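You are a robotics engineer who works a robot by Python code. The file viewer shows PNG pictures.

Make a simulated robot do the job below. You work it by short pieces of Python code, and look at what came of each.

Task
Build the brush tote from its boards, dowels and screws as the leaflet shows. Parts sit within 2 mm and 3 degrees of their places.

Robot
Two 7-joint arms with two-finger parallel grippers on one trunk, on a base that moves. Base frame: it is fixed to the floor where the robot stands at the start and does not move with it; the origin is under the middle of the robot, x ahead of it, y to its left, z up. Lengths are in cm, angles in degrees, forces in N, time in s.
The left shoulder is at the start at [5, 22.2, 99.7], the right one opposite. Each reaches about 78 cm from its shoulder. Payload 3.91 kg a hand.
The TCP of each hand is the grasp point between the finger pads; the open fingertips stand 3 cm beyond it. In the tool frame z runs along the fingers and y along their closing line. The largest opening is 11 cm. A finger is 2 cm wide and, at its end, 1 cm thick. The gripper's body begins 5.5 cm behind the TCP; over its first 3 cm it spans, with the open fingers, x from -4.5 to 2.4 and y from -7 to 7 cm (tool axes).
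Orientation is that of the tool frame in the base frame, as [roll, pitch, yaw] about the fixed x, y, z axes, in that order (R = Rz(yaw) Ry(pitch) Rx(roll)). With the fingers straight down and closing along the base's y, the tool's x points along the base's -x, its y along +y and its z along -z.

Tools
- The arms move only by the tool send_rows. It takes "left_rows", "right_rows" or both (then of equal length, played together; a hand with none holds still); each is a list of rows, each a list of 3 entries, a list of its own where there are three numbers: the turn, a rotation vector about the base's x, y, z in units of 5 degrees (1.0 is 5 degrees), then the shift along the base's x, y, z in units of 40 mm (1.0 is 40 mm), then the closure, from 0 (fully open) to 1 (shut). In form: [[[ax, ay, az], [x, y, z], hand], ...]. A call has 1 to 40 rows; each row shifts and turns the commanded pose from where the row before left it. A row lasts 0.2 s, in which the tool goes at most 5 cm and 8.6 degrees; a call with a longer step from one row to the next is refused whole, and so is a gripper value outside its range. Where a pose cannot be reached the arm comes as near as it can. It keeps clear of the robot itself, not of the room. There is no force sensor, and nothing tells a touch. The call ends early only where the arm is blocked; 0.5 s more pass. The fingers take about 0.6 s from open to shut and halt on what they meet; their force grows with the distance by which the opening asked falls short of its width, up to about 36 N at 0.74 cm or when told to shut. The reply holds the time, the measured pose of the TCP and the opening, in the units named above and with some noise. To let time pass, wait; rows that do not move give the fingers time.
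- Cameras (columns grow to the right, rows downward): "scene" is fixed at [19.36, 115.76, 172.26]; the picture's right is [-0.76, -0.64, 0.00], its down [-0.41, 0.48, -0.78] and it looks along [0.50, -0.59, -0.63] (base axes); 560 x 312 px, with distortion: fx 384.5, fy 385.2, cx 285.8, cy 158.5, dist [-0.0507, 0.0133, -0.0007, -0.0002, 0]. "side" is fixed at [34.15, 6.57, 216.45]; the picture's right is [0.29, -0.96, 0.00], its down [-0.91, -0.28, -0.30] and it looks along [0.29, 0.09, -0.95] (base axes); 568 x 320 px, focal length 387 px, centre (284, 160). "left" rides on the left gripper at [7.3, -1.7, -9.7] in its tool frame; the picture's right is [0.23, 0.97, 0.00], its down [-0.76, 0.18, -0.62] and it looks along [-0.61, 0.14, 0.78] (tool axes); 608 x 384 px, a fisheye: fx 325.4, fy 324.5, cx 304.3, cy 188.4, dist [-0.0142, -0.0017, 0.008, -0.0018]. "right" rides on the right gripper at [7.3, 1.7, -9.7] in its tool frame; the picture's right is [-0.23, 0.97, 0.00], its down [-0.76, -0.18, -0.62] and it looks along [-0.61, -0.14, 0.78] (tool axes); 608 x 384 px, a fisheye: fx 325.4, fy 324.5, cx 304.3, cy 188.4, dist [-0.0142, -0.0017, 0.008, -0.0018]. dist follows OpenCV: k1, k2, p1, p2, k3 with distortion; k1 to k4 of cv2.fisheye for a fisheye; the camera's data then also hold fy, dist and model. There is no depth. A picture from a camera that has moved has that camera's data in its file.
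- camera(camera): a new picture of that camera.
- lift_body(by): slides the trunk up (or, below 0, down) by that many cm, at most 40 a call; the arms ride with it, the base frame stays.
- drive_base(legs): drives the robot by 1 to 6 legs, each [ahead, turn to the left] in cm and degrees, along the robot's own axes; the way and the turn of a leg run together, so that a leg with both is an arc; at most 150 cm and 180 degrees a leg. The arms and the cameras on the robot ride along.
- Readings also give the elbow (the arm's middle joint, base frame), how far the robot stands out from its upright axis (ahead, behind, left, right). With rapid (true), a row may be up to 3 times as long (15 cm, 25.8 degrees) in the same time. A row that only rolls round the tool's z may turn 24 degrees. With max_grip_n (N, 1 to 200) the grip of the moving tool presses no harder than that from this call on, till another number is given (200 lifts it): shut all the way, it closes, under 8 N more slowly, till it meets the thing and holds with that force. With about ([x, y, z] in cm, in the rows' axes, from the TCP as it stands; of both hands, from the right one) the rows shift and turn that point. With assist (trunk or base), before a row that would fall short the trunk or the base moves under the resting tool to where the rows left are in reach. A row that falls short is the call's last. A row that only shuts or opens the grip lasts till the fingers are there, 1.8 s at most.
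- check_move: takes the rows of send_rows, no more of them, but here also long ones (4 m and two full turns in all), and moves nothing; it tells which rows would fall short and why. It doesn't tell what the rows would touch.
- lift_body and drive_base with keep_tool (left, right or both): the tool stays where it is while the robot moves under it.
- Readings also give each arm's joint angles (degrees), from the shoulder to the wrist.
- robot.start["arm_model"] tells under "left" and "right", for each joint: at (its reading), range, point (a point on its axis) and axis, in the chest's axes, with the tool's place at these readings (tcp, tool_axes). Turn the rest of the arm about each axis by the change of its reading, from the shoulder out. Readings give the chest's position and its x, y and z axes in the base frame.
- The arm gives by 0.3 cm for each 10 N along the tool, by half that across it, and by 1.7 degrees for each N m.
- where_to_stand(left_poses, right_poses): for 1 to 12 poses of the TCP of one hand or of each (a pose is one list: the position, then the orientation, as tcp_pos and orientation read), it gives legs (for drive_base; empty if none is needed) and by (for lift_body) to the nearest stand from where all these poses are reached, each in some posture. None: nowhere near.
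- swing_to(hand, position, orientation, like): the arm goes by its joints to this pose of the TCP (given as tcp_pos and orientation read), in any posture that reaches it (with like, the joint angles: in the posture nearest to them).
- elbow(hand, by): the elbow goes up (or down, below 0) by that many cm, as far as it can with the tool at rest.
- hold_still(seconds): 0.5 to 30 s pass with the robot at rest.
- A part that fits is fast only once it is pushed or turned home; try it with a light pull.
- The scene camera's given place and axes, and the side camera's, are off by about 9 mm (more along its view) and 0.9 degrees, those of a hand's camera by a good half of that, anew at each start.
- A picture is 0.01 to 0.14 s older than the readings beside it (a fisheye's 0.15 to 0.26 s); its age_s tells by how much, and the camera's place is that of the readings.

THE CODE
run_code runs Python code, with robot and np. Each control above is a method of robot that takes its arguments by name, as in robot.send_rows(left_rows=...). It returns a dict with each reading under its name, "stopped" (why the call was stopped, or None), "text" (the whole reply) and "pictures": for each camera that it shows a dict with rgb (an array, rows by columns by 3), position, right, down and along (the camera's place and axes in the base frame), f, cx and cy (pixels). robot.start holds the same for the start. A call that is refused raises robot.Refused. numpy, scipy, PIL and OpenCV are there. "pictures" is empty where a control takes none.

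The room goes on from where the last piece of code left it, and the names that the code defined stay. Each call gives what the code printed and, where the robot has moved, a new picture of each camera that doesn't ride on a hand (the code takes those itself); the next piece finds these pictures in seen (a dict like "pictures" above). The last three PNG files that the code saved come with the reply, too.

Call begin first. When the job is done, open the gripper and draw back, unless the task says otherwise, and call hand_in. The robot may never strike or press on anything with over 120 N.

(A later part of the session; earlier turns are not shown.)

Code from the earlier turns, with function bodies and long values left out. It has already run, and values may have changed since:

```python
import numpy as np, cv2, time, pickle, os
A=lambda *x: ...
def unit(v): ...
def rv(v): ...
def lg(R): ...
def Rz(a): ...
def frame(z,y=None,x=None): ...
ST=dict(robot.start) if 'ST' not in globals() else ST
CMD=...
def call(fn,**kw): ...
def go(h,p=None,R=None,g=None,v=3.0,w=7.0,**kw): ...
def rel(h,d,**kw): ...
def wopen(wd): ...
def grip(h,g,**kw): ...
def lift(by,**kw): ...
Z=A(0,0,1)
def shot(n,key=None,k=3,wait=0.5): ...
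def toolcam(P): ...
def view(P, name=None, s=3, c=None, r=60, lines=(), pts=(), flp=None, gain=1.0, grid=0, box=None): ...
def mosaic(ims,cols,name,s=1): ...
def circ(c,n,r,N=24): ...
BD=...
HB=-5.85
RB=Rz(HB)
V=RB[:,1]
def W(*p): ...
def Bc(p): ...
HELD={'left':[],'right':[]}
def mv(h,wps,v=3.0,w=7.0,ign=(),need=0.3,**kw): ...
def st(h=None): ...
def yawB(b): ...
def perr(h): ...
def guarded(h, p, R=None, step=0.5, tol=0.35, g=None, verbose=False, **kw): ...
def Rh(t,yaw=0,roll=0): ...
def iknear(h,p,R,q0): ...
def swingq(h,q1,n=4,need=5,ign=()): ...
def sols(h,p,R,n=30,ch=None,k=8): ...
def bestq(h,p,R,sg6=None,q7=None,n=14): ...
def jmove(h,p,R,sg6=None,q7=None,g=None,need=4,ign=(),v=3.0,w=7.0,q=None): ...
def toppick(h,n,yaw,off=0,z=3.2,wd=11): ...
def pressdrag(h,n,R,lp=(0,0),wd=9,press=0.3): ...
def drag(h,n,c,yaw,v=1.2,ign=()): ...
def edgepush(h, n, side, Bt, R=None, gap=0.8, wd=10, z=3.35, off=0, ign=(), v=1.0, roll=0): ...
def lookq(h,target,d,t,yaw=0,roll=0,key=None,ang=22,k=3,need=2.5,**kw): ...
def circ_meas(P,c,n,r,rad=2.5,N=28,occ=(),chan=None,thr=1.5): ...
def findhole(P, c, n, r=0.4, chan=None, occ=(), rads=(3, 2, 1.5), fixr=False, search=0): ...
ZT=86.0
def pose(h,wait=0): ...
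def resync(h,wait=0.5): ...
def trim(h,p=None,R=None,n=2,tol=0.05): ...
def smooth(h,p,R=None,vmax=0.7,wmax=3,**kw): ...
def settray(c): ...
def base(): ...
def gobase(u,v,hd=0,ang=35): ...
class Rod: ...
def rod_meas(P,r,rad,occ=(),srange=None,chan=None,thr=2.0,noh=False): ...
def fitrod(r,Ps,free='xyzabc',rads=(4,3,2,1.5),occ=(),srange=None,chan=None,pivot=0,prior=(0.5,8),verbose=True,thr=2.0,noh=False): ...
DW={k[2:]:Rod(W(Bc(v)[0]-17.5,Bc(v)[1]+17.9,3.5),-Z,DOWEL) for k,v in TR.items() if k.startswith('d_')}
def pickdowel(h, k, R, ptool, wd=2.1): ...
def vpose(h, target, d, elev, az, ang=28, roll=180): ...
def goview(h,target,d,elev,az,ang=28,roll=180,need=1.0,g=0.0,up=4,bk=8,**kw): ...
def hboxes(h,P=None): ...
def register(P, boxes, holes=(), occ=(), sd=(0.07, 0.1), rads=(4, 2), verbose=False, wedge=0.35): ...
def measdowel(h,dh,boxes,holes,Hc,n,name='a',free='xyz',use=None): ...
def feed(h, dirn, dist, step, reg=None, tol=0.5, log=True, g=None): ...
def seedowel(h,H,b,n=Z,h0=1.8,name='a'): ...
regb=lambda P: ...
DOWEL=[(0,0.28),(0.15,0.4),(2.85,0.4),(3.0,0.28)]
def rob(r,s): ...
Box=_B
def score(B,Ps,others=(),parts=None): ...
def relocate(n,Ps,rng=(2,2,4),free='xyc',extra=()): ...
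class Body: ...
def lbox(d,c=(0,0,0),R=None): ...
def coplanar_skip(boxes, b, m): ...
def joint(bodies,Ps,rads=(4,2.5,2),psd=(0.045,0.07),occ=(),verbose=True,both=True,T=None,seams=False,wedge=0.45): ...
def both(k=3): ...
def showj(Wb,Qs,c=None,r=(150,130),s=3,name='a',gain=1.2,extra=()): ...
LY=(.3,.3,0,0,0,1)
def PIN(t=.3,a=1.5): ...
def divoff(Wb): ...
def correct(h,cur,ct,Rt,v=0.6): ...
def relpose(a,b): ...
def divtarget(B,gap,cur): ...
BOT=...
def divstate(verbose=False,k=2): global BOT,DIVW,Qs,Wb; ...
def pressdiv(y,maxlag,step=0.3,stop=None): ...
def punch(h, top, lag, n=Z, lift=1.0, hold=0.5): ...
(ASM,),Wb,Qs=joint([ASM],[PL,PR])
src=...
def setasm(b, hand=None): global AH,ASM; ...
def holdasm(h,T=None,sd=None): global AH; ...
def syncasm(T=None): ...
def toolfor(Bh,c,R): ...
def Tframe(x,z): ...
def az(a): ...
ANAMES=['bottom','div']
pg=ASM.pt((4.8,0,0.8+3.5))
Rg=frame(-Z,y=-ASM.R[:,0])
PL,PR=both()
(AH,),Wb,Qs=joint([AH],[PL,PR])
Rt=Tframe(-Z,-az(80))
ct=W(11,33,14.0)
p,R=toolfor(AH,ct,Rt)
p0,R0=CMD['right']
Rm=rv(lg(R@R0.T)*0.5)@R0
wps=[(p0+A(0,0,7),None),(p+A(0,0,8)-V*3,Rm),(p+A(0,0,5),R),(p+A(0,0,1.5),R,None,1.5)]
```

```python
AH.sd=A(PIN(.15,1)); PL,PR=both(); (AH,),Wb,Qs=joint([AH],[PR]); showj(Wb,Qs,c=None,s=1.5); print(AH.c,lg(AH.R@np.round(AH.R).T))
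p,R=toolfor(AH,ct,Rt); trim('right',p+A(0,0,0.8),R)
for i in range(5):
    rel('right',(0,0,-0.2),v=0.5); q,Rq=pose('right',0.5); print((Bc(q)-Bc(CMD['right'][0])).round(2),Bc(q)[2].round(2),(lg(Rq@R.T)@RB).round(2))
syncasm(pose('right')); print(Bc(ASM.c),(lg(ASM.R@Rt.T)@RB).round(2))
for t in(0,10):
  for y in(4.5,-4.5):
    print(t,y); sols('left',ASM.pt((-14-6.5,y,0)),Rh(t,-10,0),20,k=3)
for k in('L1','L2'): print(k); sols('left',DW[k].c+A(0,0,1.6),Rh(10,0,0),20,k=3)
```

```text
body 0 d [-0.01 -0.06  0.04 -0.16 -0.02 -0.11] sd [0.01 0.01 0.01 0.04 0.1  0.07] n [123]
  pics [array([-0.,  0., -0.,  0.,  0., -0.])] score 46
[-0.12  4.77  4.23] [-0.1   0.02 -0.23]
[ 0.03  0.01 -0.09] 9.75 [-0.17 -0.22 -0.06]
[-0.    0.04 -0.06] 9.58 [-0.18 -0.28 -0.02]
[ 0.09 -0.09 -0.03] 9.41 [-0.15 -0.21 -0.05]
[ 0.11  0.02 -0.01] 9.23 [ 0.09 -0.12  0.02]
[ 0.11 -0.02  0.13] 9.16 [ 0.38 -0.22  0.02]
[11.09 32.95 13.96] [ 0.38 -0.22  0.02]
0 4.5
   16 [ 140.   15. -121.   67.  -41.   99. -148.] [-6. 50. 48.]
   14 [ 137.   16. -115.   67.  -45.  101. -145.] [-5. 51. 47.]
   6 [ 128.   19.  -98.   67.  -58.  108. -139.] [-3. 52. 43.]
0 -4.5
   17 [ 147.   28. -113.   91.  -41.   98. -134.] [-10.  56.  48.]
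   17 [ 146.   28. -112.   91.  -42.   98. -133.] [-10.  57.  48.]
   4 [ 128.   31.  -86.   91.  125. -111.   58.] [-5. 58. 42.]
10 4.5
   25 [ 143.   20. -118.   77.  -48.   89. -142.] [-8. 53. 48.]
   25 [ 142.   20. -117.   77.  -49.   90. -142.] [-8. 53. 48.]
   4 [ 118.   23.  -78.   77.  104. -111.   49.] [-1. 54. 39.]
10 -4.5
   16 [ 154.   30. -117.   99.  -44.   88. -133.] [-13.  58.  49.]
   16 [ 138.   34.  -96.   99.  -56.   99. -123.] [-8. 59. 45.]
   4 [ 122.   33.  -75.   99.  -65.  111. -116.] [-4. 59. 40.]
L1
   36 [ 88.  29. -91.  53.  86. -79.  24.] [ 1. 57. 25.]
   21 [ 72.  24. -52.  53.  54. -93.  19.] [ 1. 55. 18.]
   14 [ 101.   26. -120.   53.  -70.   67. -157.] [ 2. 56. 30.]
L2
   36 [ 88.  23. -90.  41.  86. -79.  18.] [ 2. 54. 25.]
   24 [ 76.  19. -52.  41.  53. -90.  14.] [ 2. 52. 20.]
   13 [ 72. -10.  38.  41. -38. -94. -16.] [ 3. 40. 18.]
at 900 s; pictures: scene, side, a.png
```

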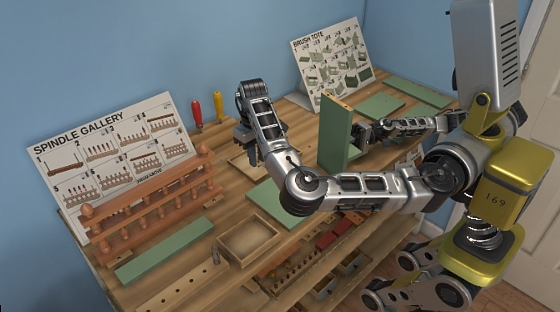

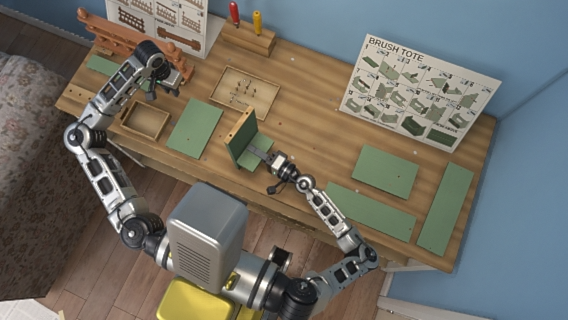

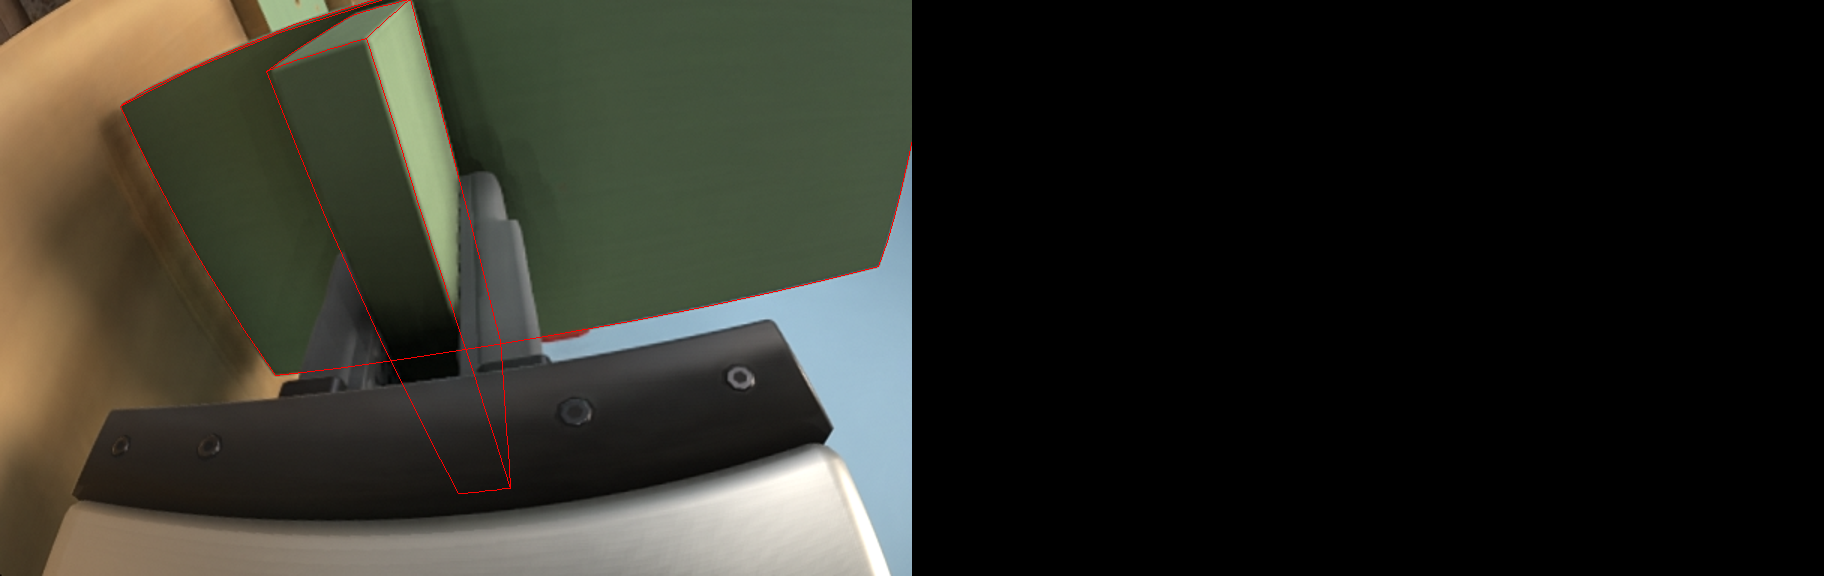

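```python
pR,RR=CMD['right']; rel('right',(0,0,1.2),v=0.6)
lift(7,keep_tool='both'); resync('left'); resync('right',0); st()
trim('right',pR+A(0,0,0.6),RR); go('right',pR+A(0,0,0.03),RR,v=0.3); syncasm(pose('right',0.5)); print(Bc(ASM.c),(lg(ASM.R@Rt.T)@RB).round(2))
top=ASM.pt((-14,0,0))
mv('left',[(W(14,52,38),Rh(10,-10,0),wopen(6)),(top+A(0,0,8)+az(-10)*1,Rh(10,-10,0))]); st('left')
P1=shot('left'); view(P1,'a',2.5,flp=1,lines=ASM.lines(P1)+[(circ(ASM.pt((-14,s*4.5,0)),Z,.4),1) for s in(1,-1)])
```

```text
chest [27.06, 25.14, 118.52] [-42.9, 5.4]
left B [16.01 59.96 20.34] w 2.08 q [ 99.  63. -89.  87.  94. -99.  25.] el [-10.  70.  35.] err [-0.04 -0.    0.04] [ 0.  0. -0.]
right B [10.2  28.82 10.1 ] w 1.58 q [  32.   28.  -58.   99.  -56.   25. -172.] el [-11. -13.  10.] err [ 0.05 -0.04 -0.02] [-0.  -0.   0.1]
[11.04 32.89 13.95] [ 0.71 -0.28 -0.1 ]
left B [11.81 32.42 36.08] w 6.0 q [ 121.   31.  -87.   95.  110. -100.   57.] el [-3. 58. 46.] err [-0.15 -0.12  0.13] [ 0.3 -0.1  0.2]
at 910 s; pictures: scene, side, a.png
```

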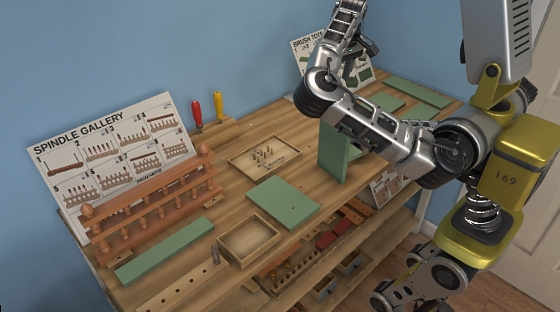

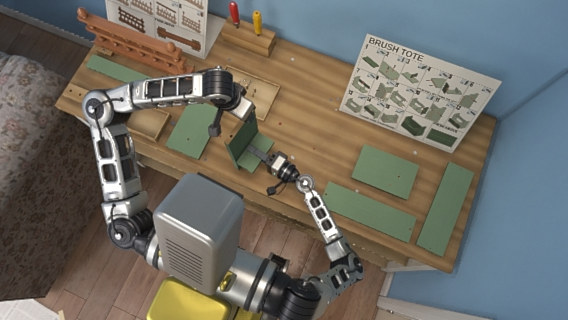

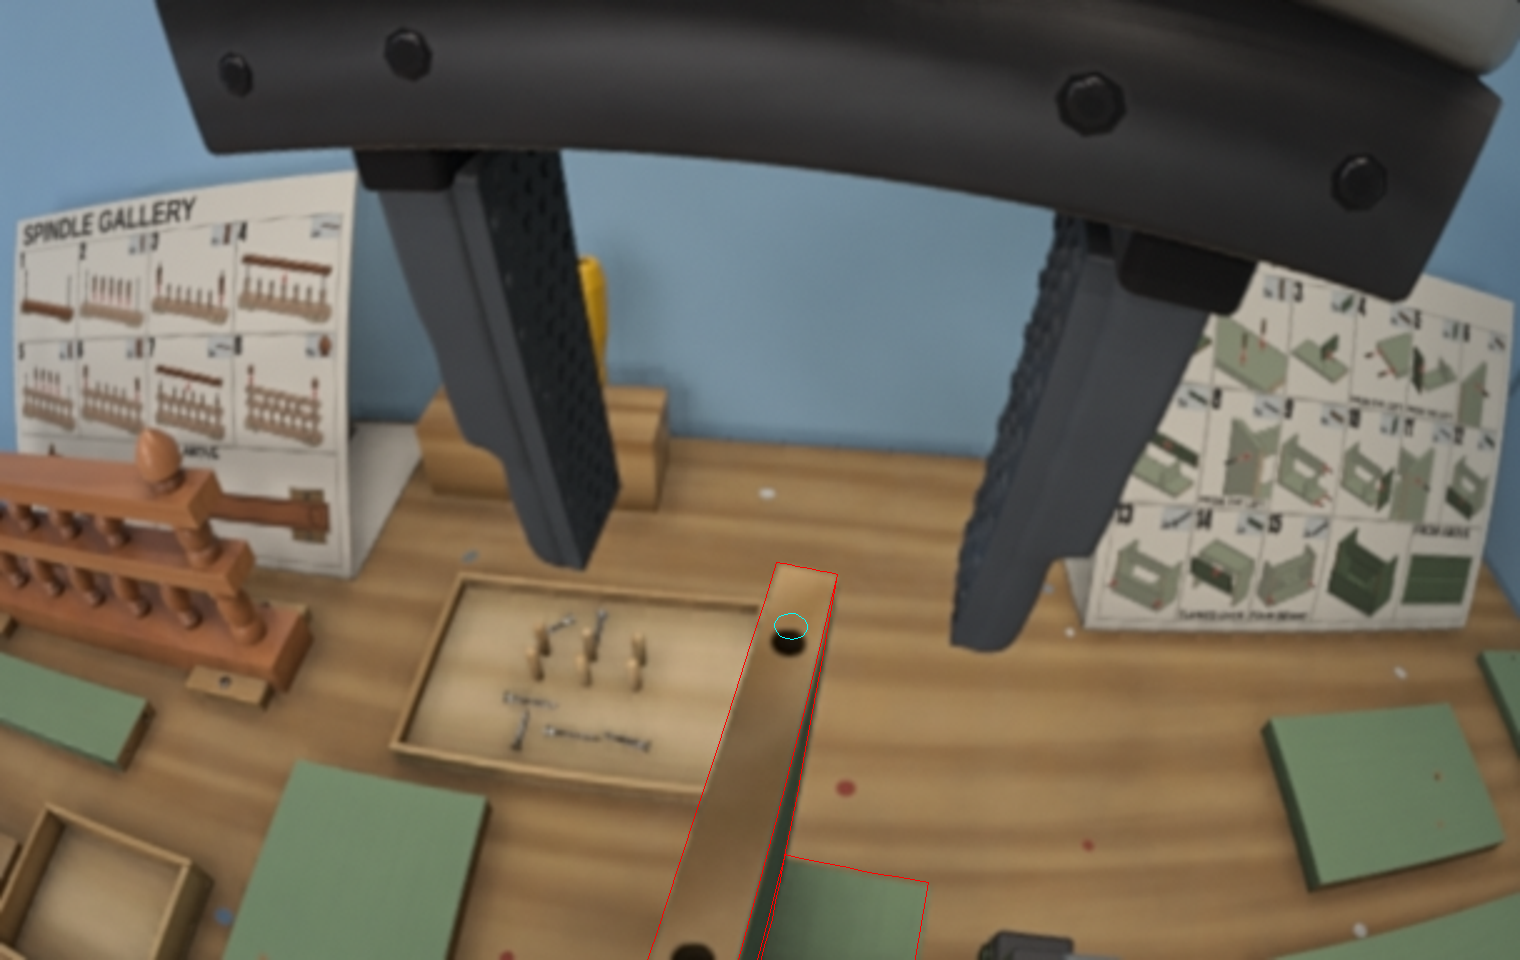

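```python
rel('right',(0,0,0.6),v=0.5)
call('elbow',hand='right',by=8); resync('right'); st('right')
trim('right',pR+A(0,0,0.6),RR); go('right',pR+A(0,0,0.08),RR,v=0.3); syncasm(pose('right',0.5)); print(Bc(ASM.c),(lg(ASM.R@Rt.T)@RB).round(2)); st('right')
Ps=[]
for d,t,yw in[(-3,5,-10),(-2,10,-55),(-3,8,25)]:
    mv('left',[(top+A(0,0,7)+az(yw)*d,Rh(t,yw,0),wopen(7))]); Ps.append(shot('left'))
PR=shot('right',wait=0)
B0=Body(ASM.c,ASM.R,ASM.boxes,sd=(.3,.3,.01,.5,.5,.5)); B0.c[2]=ZT+14.0
(B1,),Wb,Qs=joint([B0],Ps+[PR]); print(Bc(B1.c),(lg(B1.R@Rt.T)@RB).round(2))
for Q in Qs[:3]:
    for s in(1,-1):
        r=findhole(Q,B1.pt((-14,s*4.0,0)),-B1.R[:,0],0.4)
        if r: print(s,B1.loc(r[0]).round(2),round(r[1],3),r[2:])
showj(Wb,Qs[:3],c=top,r=(140,140),s=3)
```

```text
right B [10.17 28.92  9.53] w 1.58 q [  27.   25.  -52.   98.  -63.   30. -170.] el [-12. -11.   8.] err [ 0.09 -0.01 -0.08] [ 0. -0.  0.]
[11.03 33.08 14.11] [ 0.05 -0.22 -0.  ]
right B [10.19 28.89  9.23] w 1.58 q [  26.   24.  -51.   98.  -64.   31. -170.] el [-13. -11.   8.] err [0.07 0.04 0.12] [ 0.1 -0.2 -0. ]
  body 0 d [-0.   -0.11 -0.   -0.01  0.38 -0.06] sd [0.03 0.02 0.01 0.04 0.05 0.06] n [189, 168, 201, 126]
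  pics [array([-0.04,  0.03,  0.02,  0.13, -0.1 , -0.02]), array([ 0.01,  0.11,  0.06,  0.02, -0.02,  0.07]), array([ 0.05, -0.01,  0.09,  0.03, -0.07,  0.03]), array([-0.02, -0.13, -0.09, -0.05,  0.15, -0.07])] score 227
[11.04 32.96 14.  ] [ 0.01  0.15 -0.07]
1 [-14.     4.06   0.02] 0.403 (28, 0.07235190770380787)
-1 [-14.    -4.02  -0.01] 0.411 (28, 0.0706658460490567)
1 [-14.     4.03  -0.03] 0.4 (28, 0.04901299646186331)
-1 [-14.    -4.03  -0.04] 0.41 (28, 0.08060495902890039)
1 [-14.     4.01   0.02] 0.4 (28, 0.09820741324464216)
-1 [-14.    -4.05   0.03] 0.41 (28, 0.04317266257006477)
at 922 s; pictures: scene, side, a.png
```

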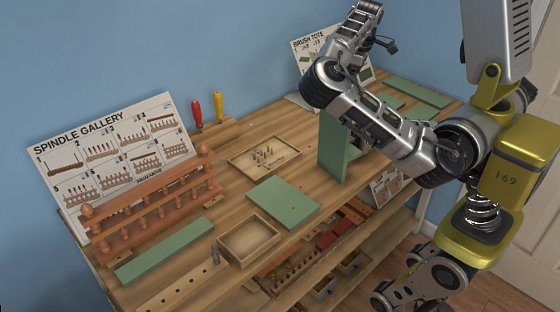

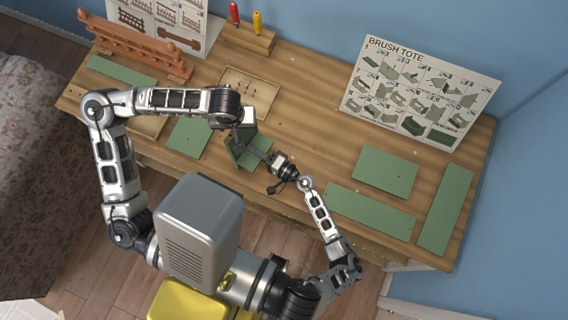

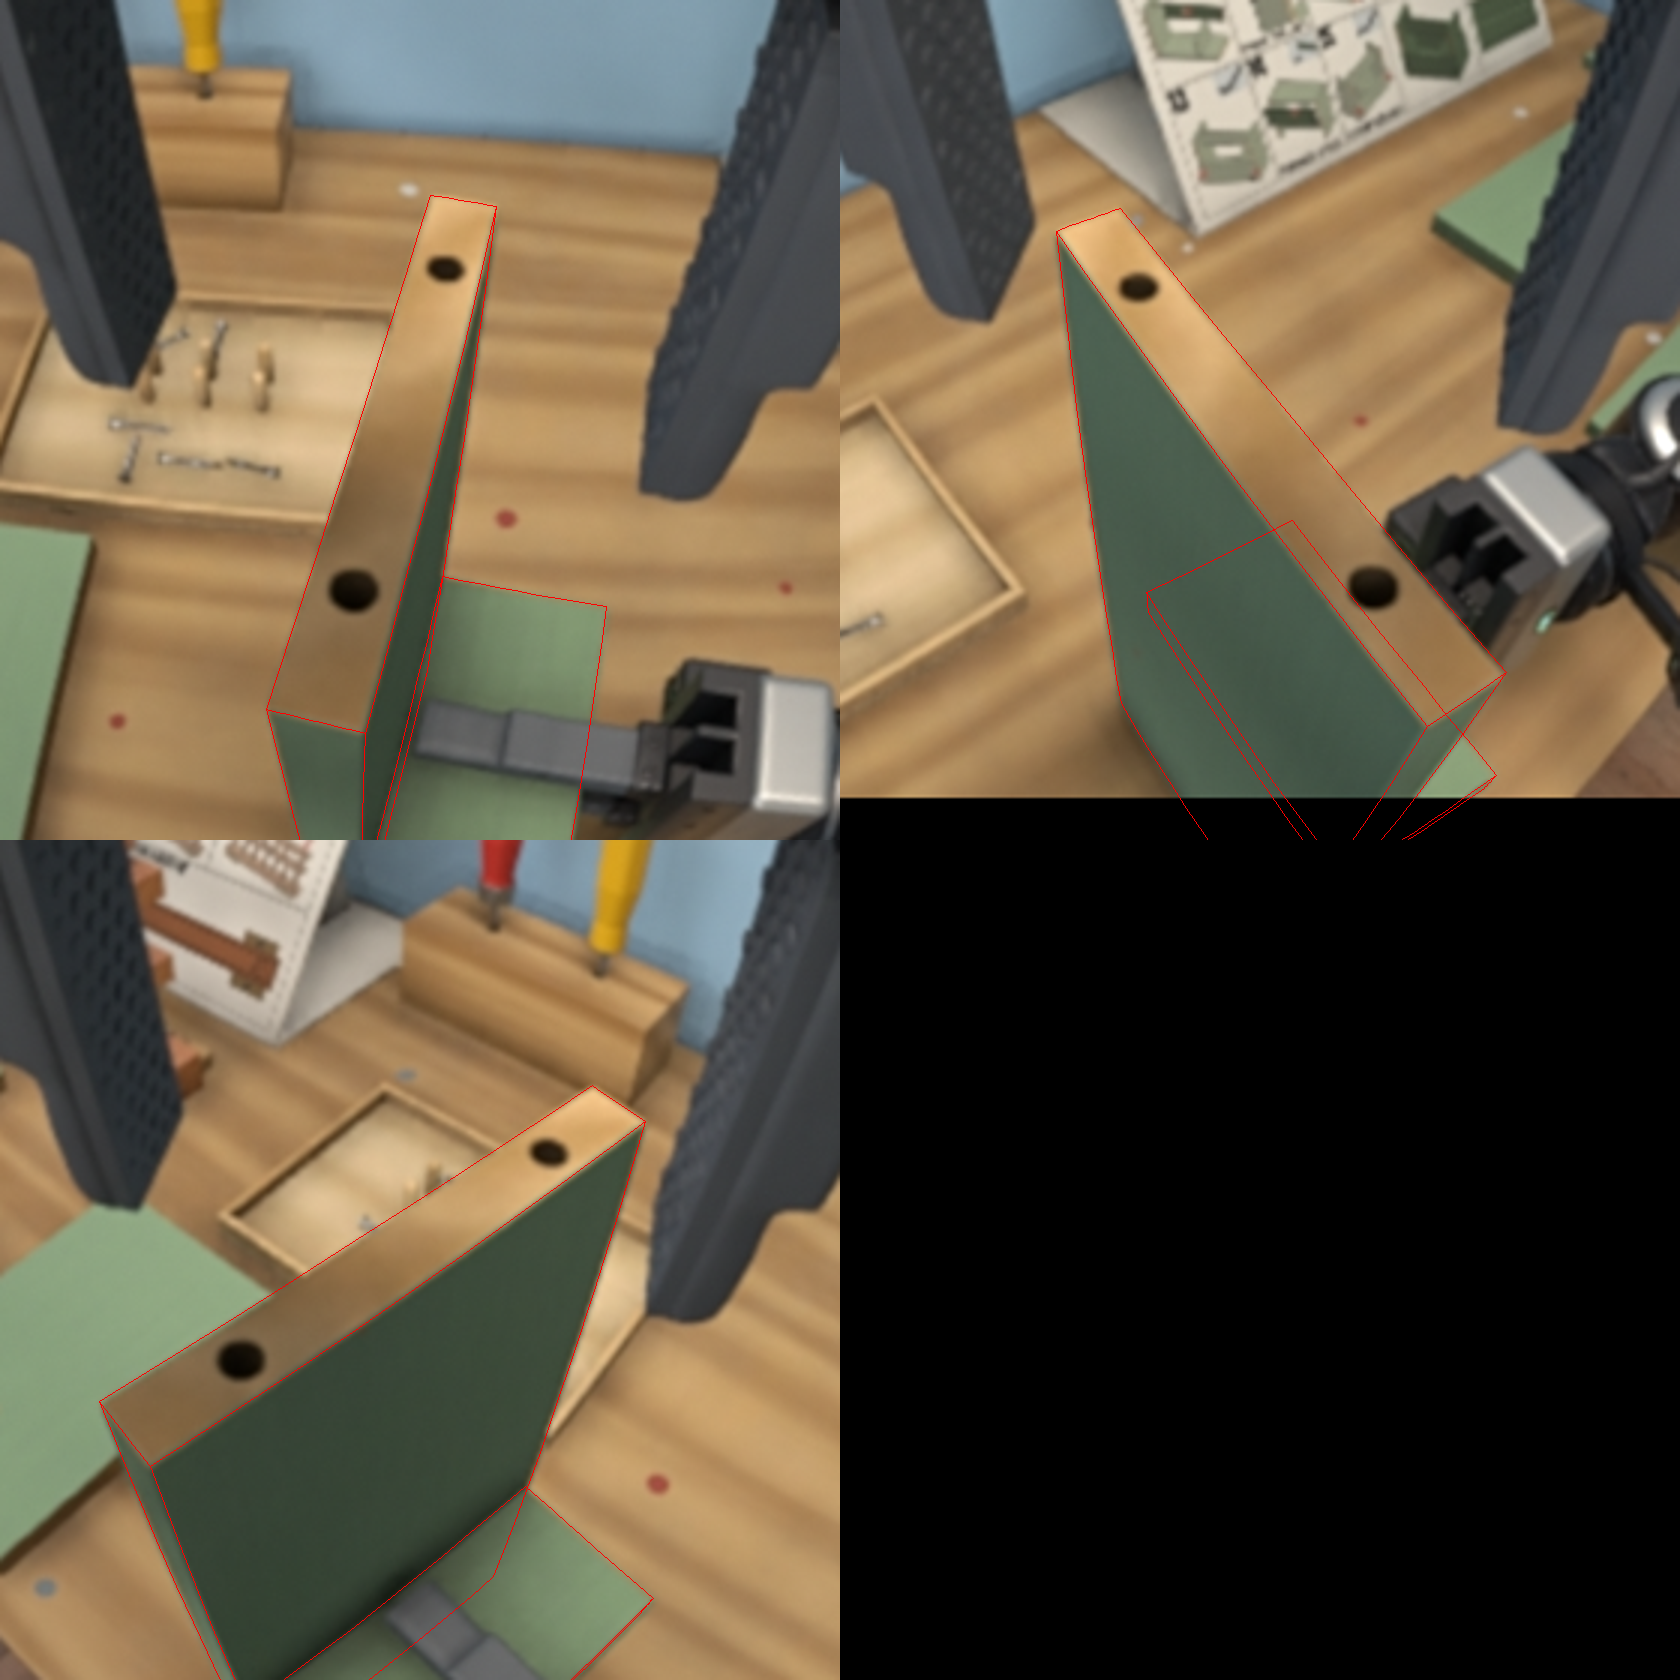

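```python
HY=4.03
B1.holes=[(A(-14,s*HY,0),A(-1,0,0),0.405) for s in(1,-1)]; B1.sd=A(.15,.15,.01,.3,.3,.3); setasm(B1); HELD['right']=[]
mv('left',[(W(14,48,38),Rh(10,0,0),wopen(2.1)),(W(24,50,22),None)])
dh=pickdowel('left','R2',Rh(10,0,0),(-0.13,0,1.6)); print(dh); st('left')
P=shot('left'); T=toolcam(P); d2=fitrod(dh,[T],'xy',rads=(3,2,1.5),thr=1.2,pivot=3,prior=(0.2,3),srange=(1.2,3),noh=False)
view(T,'b',8,c=dh.at(2),r=50,lines=[d2.line(T)],flp=1,gain=1.4);
```

```text
seen off [-0.16  0.03  0.  ]
w 0.67
Rod(c=[-0.12  0.    1.61], a=[0.18 0.   0.98])
left B [31.46 40.7   9.59] w 0.68 q [  90.   22. -101.   53.   91.  -73.   32.] el [ 3. 54. 32.] err [0.11 0.12 0.04] [-0.1 -0.1 -0.4]
Rod(c=[-0.11  0.03  1.61], a=[0.18 0.   0.98]) n [15] med 0.08
at 936 s; pictures: scene, side, a.png, b.png
```

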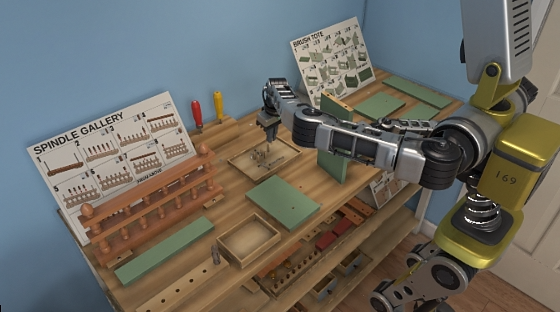

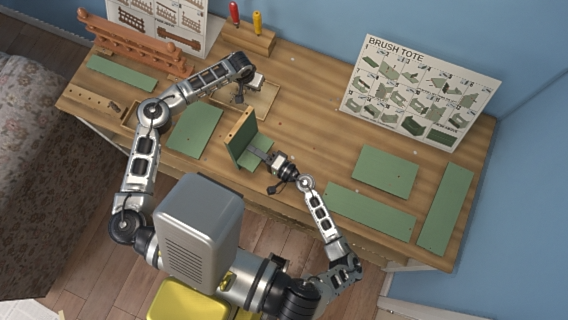

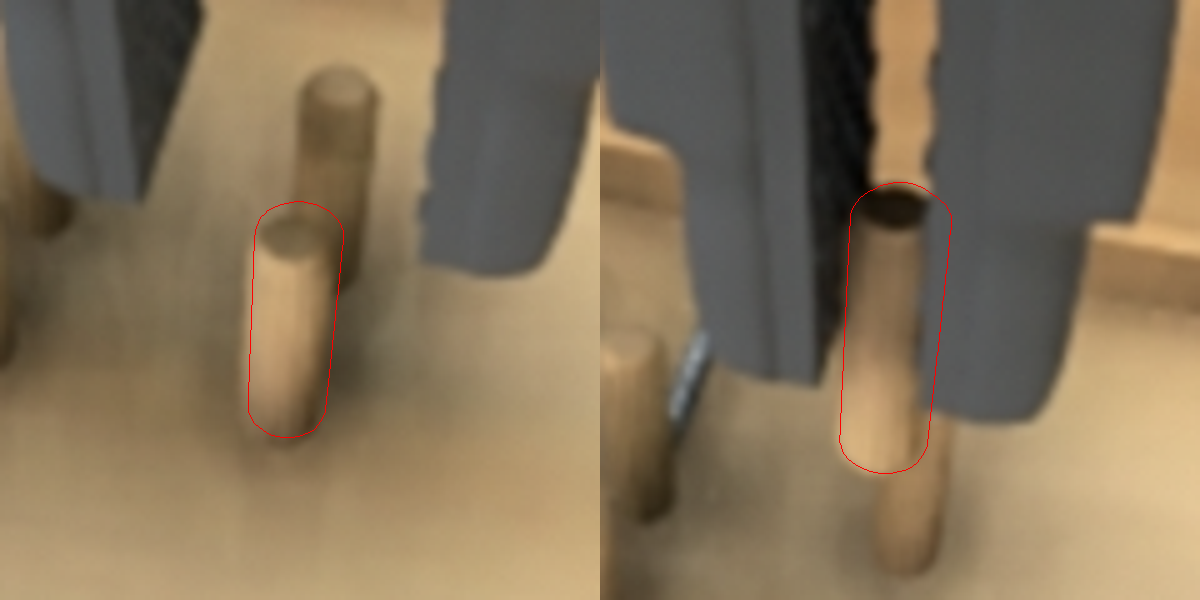

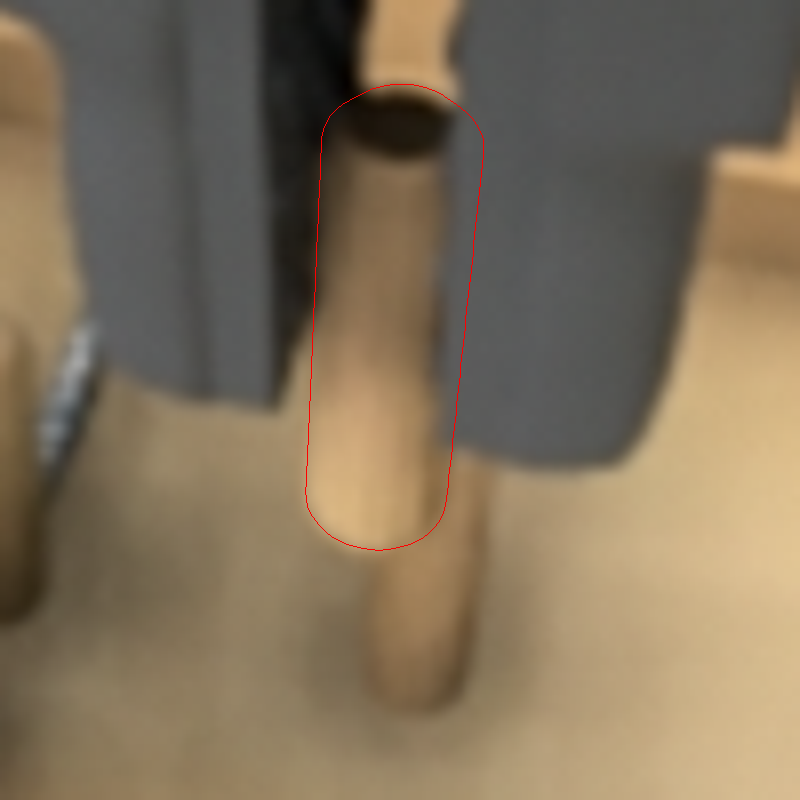

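```python
src='''
def hover(h,dh,H,R,gap):
    return A(H)+A(0,0,gap)-R@dh.at(3)
def regasm(P,occ=(),sd=(0.1,0.1),holes=None):
    hs=[(ASM.pt(c),ASM.R@n,r) for c,n,r in (ASM.holes if holes is None else holes)]
    hs=[x for x in hs if unit(P['position']-x[0])@x[1]>0.3]
    return register(P,ASM.wb(),hs,occ=list(occ)+ASM.rb(),sd=sd,verbose=True)
def tipcheck(h,dh,H,name='a',fit=True,k=3):
    P=shot(h,k=k); dw=dh.tf(*P['tool']); Q=regasm(P,[Box(dw.at(1.5),dw.basis(),(0.95,0.95,3.1))])
    if fit:
        T=toolcam(P); d2=fitrod(dh,[T],'xy',rads=(2.5,1.5),thr=1.5,pivot=3,prior=(0.1,3),srange=(2.2,3),verbose=False); print('  in hand shift',(d2.c-dh.c).round(2)); dh=d2
    dw=dh.tf(*Q['tool']); e=dw.at(3)-H; print('  tip-hole',(e@RB).round(2),'tilt',(np.cross(dw.a,-Z)*57.3@RB).round(1))
    im=view(Q,name,8,c=dw.at(3),r=50,lines=[dw.line(Q),(circ(H,Z,.405),1)],flp=Q['down'][2]>0,gain=1.3)
    return dh,e,im
'''
open('lib23.py','w').write(src); exec(src)
dh=d2; H=ASM.pt((-14,HY,0)); R=Rh(10,-30,0)
mv('left',[(W(26,50,22),None),(W(18,48,38),R),(hover('left',dh,H,R,4),R),(hover('left',dh,H,R,1.0),R,None,1.0)]); st('left')
dh,e,im1=tipcheck('left',dh,H,None)
rel('left',-e+A(0,0,0.3),v=0.5); dh,e,im2=tipcheck('left',dh,H,None); mosaic([im1,im2],2,'a')
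```

```text
left B [14.85 32.34 33.68] w 0.68 q [116.  31. -88.  92. 107. -96.  32.] el [-2. 58. 44.] err [ 0.15 -0.07  0.13] [-0.1 -0.2 -0.5]
  reg left [ 0.02 -0.03  0.07] [ 0.1  -0.1  -0.01] [91, 14] [26, 0] 0.06
  in hand shift [ 0.01 -0.    0.  ]
  tip-hole [ 0.16 -0.11  1.1 ] tilt [-0.1  0.2  0. ]
  reg left [-0.01  0.06  0.1 ] [0.07 0.   0.03] [93, 15] [7, 0] 0.03
  in hand shift [0.01 0.01 0.  ]
  tip-hole [-0.06  0.03  0.27] tilt [-0.1  0.1  0. ]
at 942 s; pictures: scene, side, a.png
```

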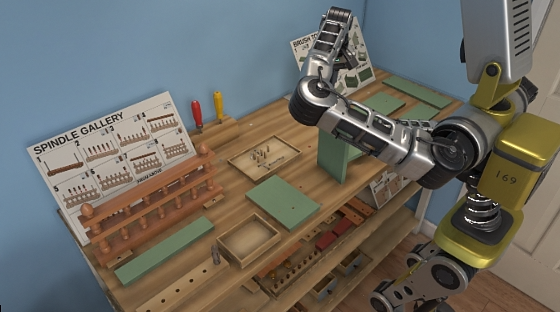

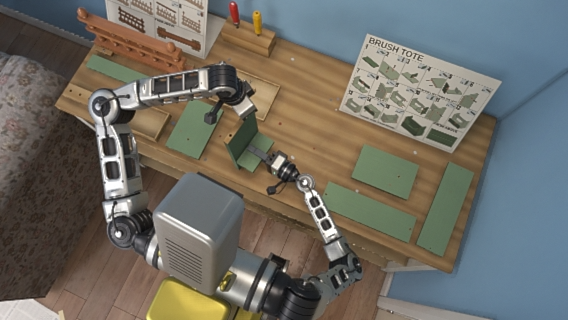

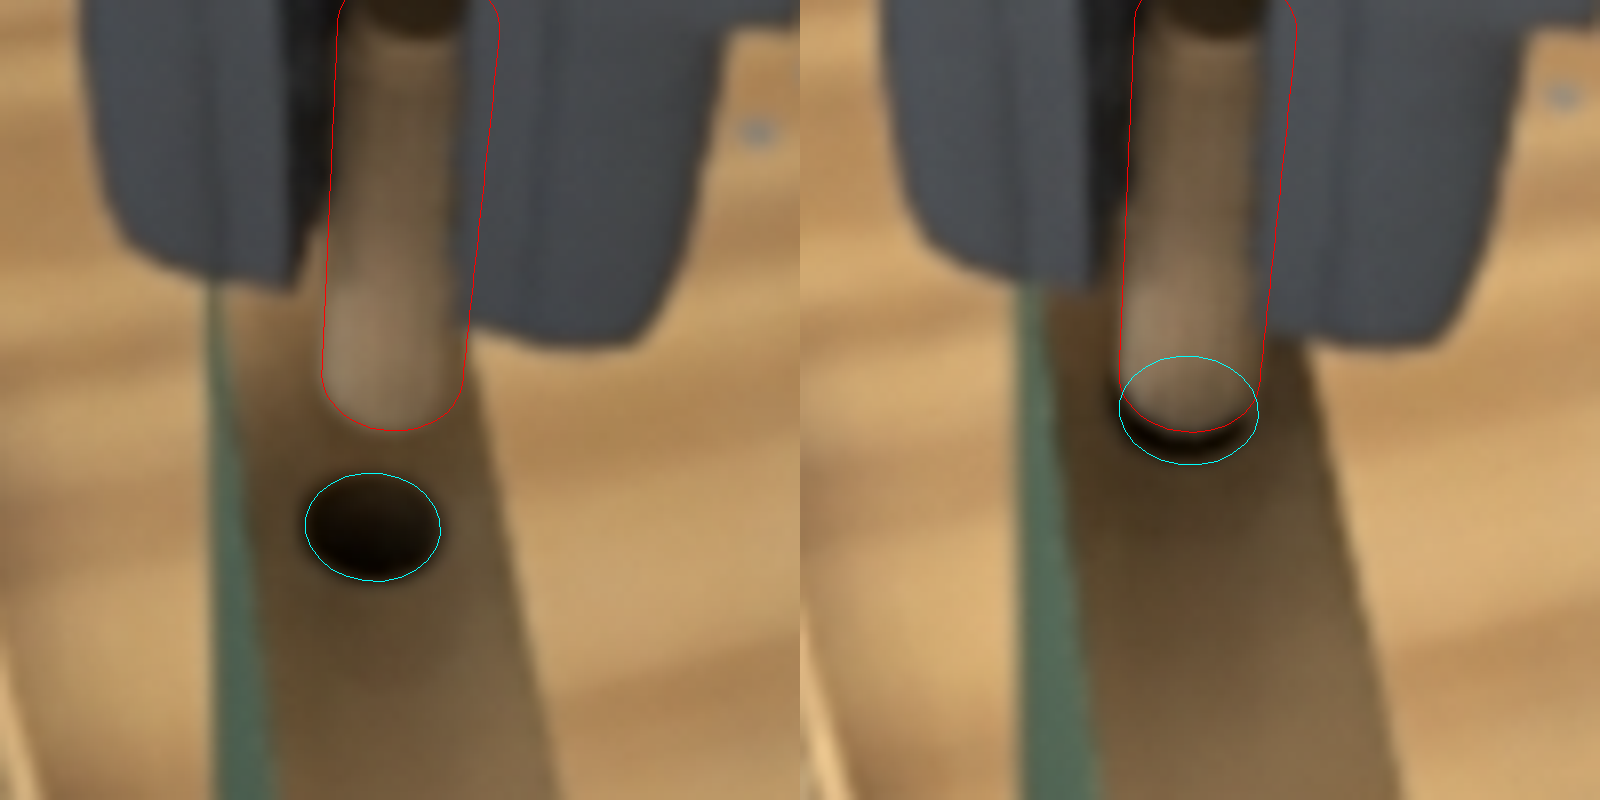

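```python
rel('left',np.r_[-e[:2]*0.7,0],v=0.5)
out=feed('left',-Z,0.9,0.15,tol=0.2)
dh2,e,im=tipcheck('left',dh,H,'a',fit=False)
```

```text
cmd 0.15 true 0.23 lag -0.08 side [0.14 0.01 0.  ] turn [-0.  0.  0.]
   cmd 0.30 true 0.24 lag 0.06 side [0.05 0.07 0.  ] turn [0.  0.  0.1]
   cmd 0.45 true 0.40 lag 0.05 side [0.09 0.02 0.  ] turn [0. 0. 0.]
   cmd 0.60 true 0.47 lag 0.13 side [0.03 0.04 0.  ] turn [-0. -0.  0.]
   cmd 0.75 true 0.63 lag 0.12 side [0.1  0.03 0.  ] turn [-0.1 -0.1  0.1]
   cmd 0.90 true 0.61 lag 0.29 side [0.11 0.09 0.  ] turn [-0.1 -0.1  0.1]
  reg left [ 0.02 -0.04  0.11] [ 0.03 -0.02 -0.  ] [91, 14] [1, 0] 0.02
  tip-hole [ 0.08  0.01 -0.32] tilt [-0.   0.2  0. ]
at 949 s; pictures: scene, side, a.png
```

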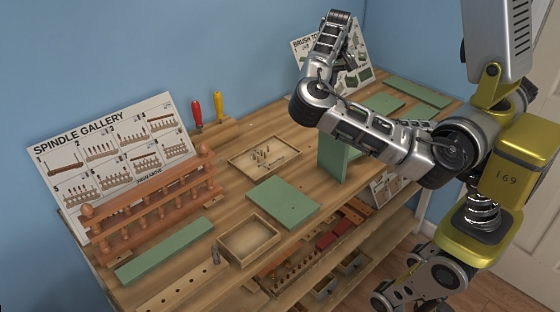

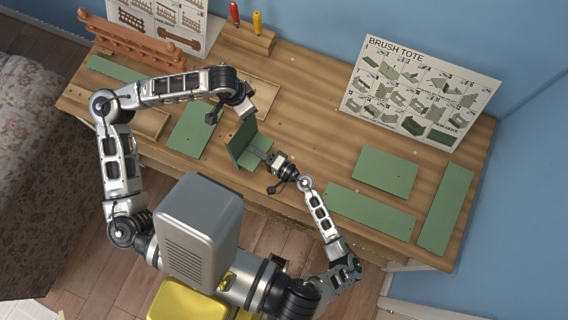

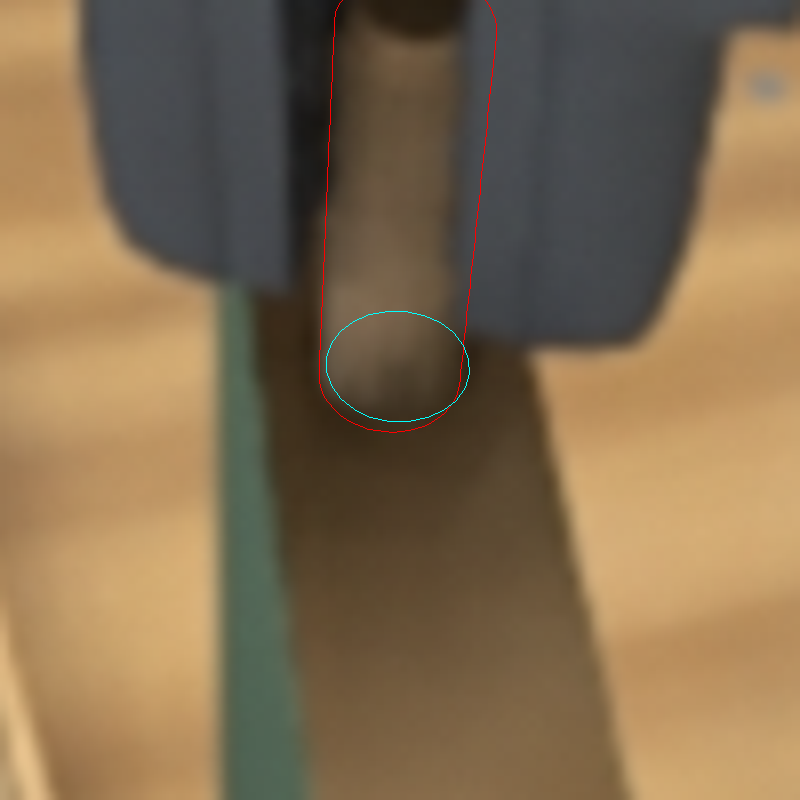

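```python
rel('left',(0,0,0.15),v=0.5); grip('left',wopen(2.6)); rel('left',(0,0,3.0),v=1.0)
P=shot('left'); Q=regasm(P,[Box(H+Z*1.4,np.eye(3),(1,1,2.9))]); d=fitrod(Rod(H+Z*2.68,-Z,DOWEL),[Q],'zab',rads=(3,2,1.5),occ=ASM.wb(),pivot=2.68,prior=(0.3,3),thr=1.5); print('top',((d.c-H)@RB).round(2))
view(Q,'a',8,c=H+Z*1.5,r=50,lines=[d.line(Q),(circ(H,Z,.405),1)],flp=1,gain=1.3)
Rv=Rh(0,-30,0); mv('left',[(H+Z*(2.68+3+1.2),Rv,None),(None,None,1.0)]); trim('left',H+Z*(2.68+3+0.3),Rv); st('left')
P=shot('left'); Q=regasm(P,[Box(H+Z*1.4,np.eye(3),(1,1,2.9))]); print(((Q['tool'][0]-H)@RB).round(2))
```

```text
reg left [ 0.09 -0.03  0.07] [-0.   -0.06 -0.03] [91, 14] [0, 0] 0.02
Rod(c=[ 73.77  30.5  116.61], a=[-0.02  0.02 -1.  ]) n [37] med 0.20 
top [ 0.07 -0.04  2.62]
left B [15.03 32.13 34.  ] w 0.02 q [ 116.   25.  -89.   81.  112. -105.   29.] el [-1. 55. 45.] err [-0.01 -0.13  0.03] [0.  0.1 0.2]
  reg left [ 0.02 -0.07 -0.08] [ 0.03 -0.02  0.01] [49, 23] [0, 0] 0.04
[-0.01 -0.15  5.95]
at 956 s; pictures: scene, side, a.png
```

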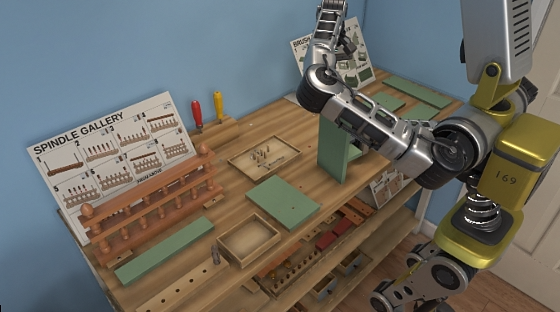

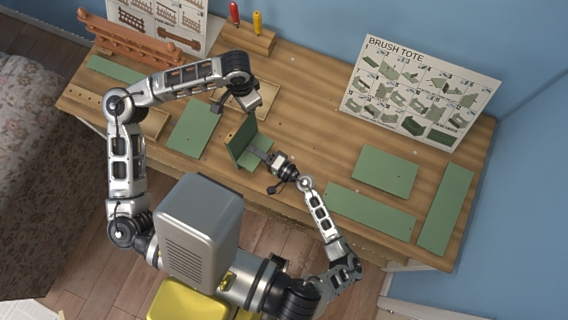

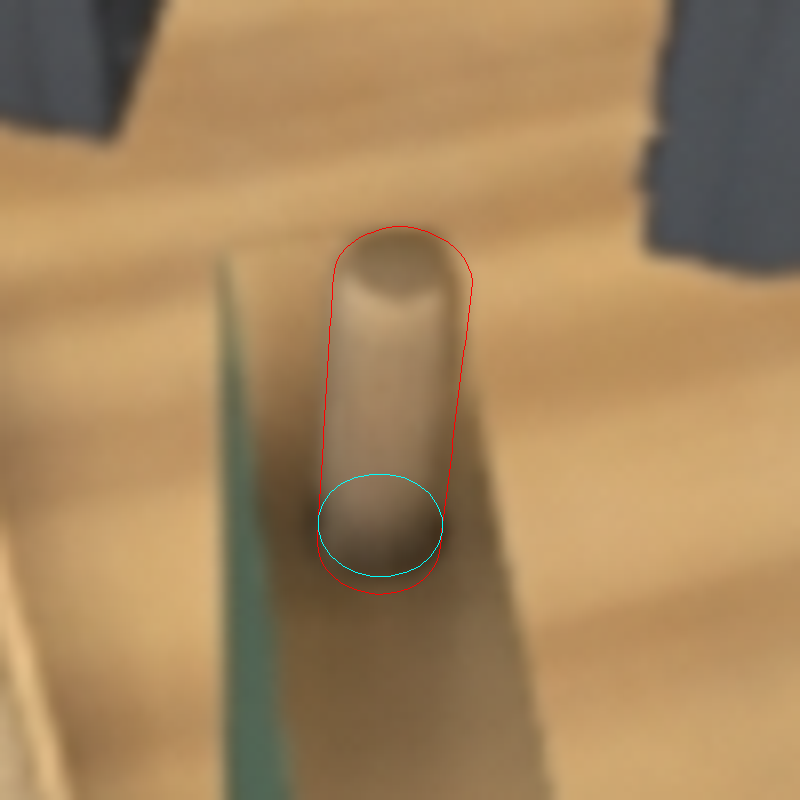

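```python
src='''
def presslog(h,H,step=0.4,maxlag=2.5,minh=0.9,maxside=0.45,other=None):
    # shut fingertips above a point H: press down in steps; height of the tips over H, lag and side drift are logged
    q0,R0=pose(h,0.5); off=q0-CMD[h][0]; log=[]; stall=0
    while True:
        rel(h,-Z*step,v=0.5); q,R=pose(h,0.5); e=q-CMD[h][0]-off; hgt=(q+R@A(0,0,3)-H)[2]; s=''
        if other: s=' other %s'%(((pose(other)[0]-CMD[other][0])@RB).round(2))
        print('   tip %.2f lag %.2f side %s turn %s'%(hgt,e[2],(e@RB)[:2].round(2),(lg(R@R0.T)@RB).round(1))+s); log.append((hgt,e[2]))
        if e[2]>maxlag-step*0.7 or hgt<minh or np.linalg.norm(e[:2])>maxside or len(log)>30: break
        if len(log)>3 and log[-3][0]-hgt<0.07 and e[2]>0.9: break
    rel(h,Z*(max(e[2],0)+1.0),v=0.8); return log
'''
open('lib24.py','w').write(src); exec(src)
rel('left',V*0.12,v=0.5)
log=presslog('left',H,other='right')
```

```text
tip 2.65 lag 0.12 side [-0.03 -0.01] turn [-0.  0. -0.] other [0.01 0.08 0.21]
   tip 2.52 lag 0.39 side [-0.    0.03] turn [-0.1 -0.1 -0.1] other [0.01 0.08 0.21]
   tip 2.26 lag 0.53 side [-0.02 -0.06] turn [-0.2 -0.3 -0.1] other [0.01 0.07 0.21]
   tip 2.17 lag 0.84 side [-0.03 -0.04] turn [-0.2 -0.4 -0.1] other [-0.   -0.04  0.14]
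   tip 1.98 lag 1.06 side [-0.02 -0.1 ] turn [-0.3 -0.7 -0.1] other [-0.01 -0.04  0.14]
   tip 1.79 lag 1.26 side [-0.09 -0.13] turn [-0.4 -0.8 -0.1] other [-0.01 -0.04  0.14]
   tip 1.64 lag 1.51 side [-0.06  0.01] turn [-0.5 -0.8 -0.1] other [-0.01 -0.03  0.15]
   tip 1.49 lag 1.77 side [-0.08 -0.18] turn [-0.6 -1.  -0.1] other [ 0.03 -0.05  0.13]
   tip 1.34 lag 2.01 side [-0.11 -0.15] turn [-0.7 -1.  -0.1] other [ 0.03 -0.06  0.13]
   tip 1.08 lag 2.16 side [-0.09 -0.13] turn [-0.7 -1.2 -0.1] other [ 0.02 -0.07  0.12]
   tip 1.02 lag 2.49 side [-0.18 -0.11] turn [-0.8 -1.3 -0.1] other [-0.    0.    0.15]
at 969 s; pictures: scene, side
```

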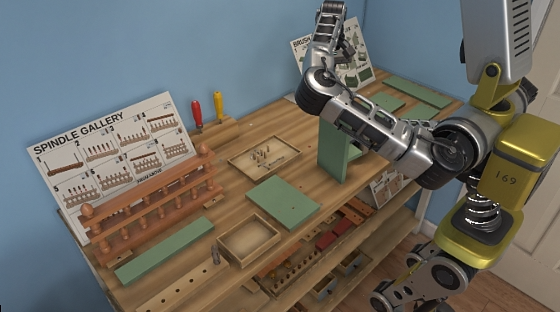

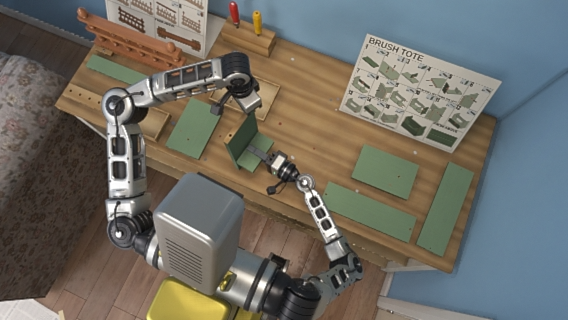

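```python
src='''
def proud(h,Hs,views,h0=1.15,name='a',g=wopen(6),ref=None):
    Ps=[]; Hc=np.mean(Hs,0) if ref is None else ref
    for t,yw,d,up in views:
        mv(h,[(Hc+A(0,0,up)+az(yw)*d,Rh(t,yw,0),g)]); Ps.append(shot(h))
    occ=[Box(H+Z*h0/2,np.eye(3),(1,1,h0+.3)) for H in Hs]
    (B,),Wb,Qs=joint([Body(ASM.c,ASM.R,ASM.boxes,[],[],ASM.sd)],Ps,occ=occ); ims=[]; L=[]
    for H in Hs:
        Hn=B.pt(ASM.loc(H)); d=fitrod(Rod(Hn+Z*h0,-Z,DOWEL),Qs,'z',rads=(3,2,1.5),occ=B.wb(),prior=(0.3,3),thr=1.5,srange=(0,0.5),verbose=False); print('  proud %.2f'%(d.c-Hn)[2]); L.append(d.c-Hn)
        ims+=[view(Q,None,7,c=Hn+Z*0.6,r=40,lines=[d.line(Q),(circ(Hn,Z,.405),1)],flp=Q['down'][2]>0,gain=1.3) for Q in Qs]
    mosaic(ims,len(Ps),name); return Body(B.c,B.R,ASM.boxes,ASM.rods,ASM.holes,ASM.sd)
'''
open('lib25.py','w').write(src); exec(src)
B=proud('left',[H],[(30,-10,-1,6),(30,-70,-1,6)]); print(((B.pt((-14,0,0))-ASM.pt((-14,0,0)))@RB).round(2)); setasm(B)
```

```text
body 0 d [-0.09  0.03 -0.   -0.2  -0.16 -0.13] sd [0.05 0.05 0.01 0.15 0.16 0.15] n [58, 64]
  pics [array([-0.02, -0.  ,  0.  ,  0.03,  0.01,  0.01]), array([ 0.03, -0.  ,  0.06, -0.02,  0.01,  0.  ])] score 41
  proud 0.95
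[-0.13  0.07 -0.  ]
at 973 s; pictures: scene, side, a.png
```

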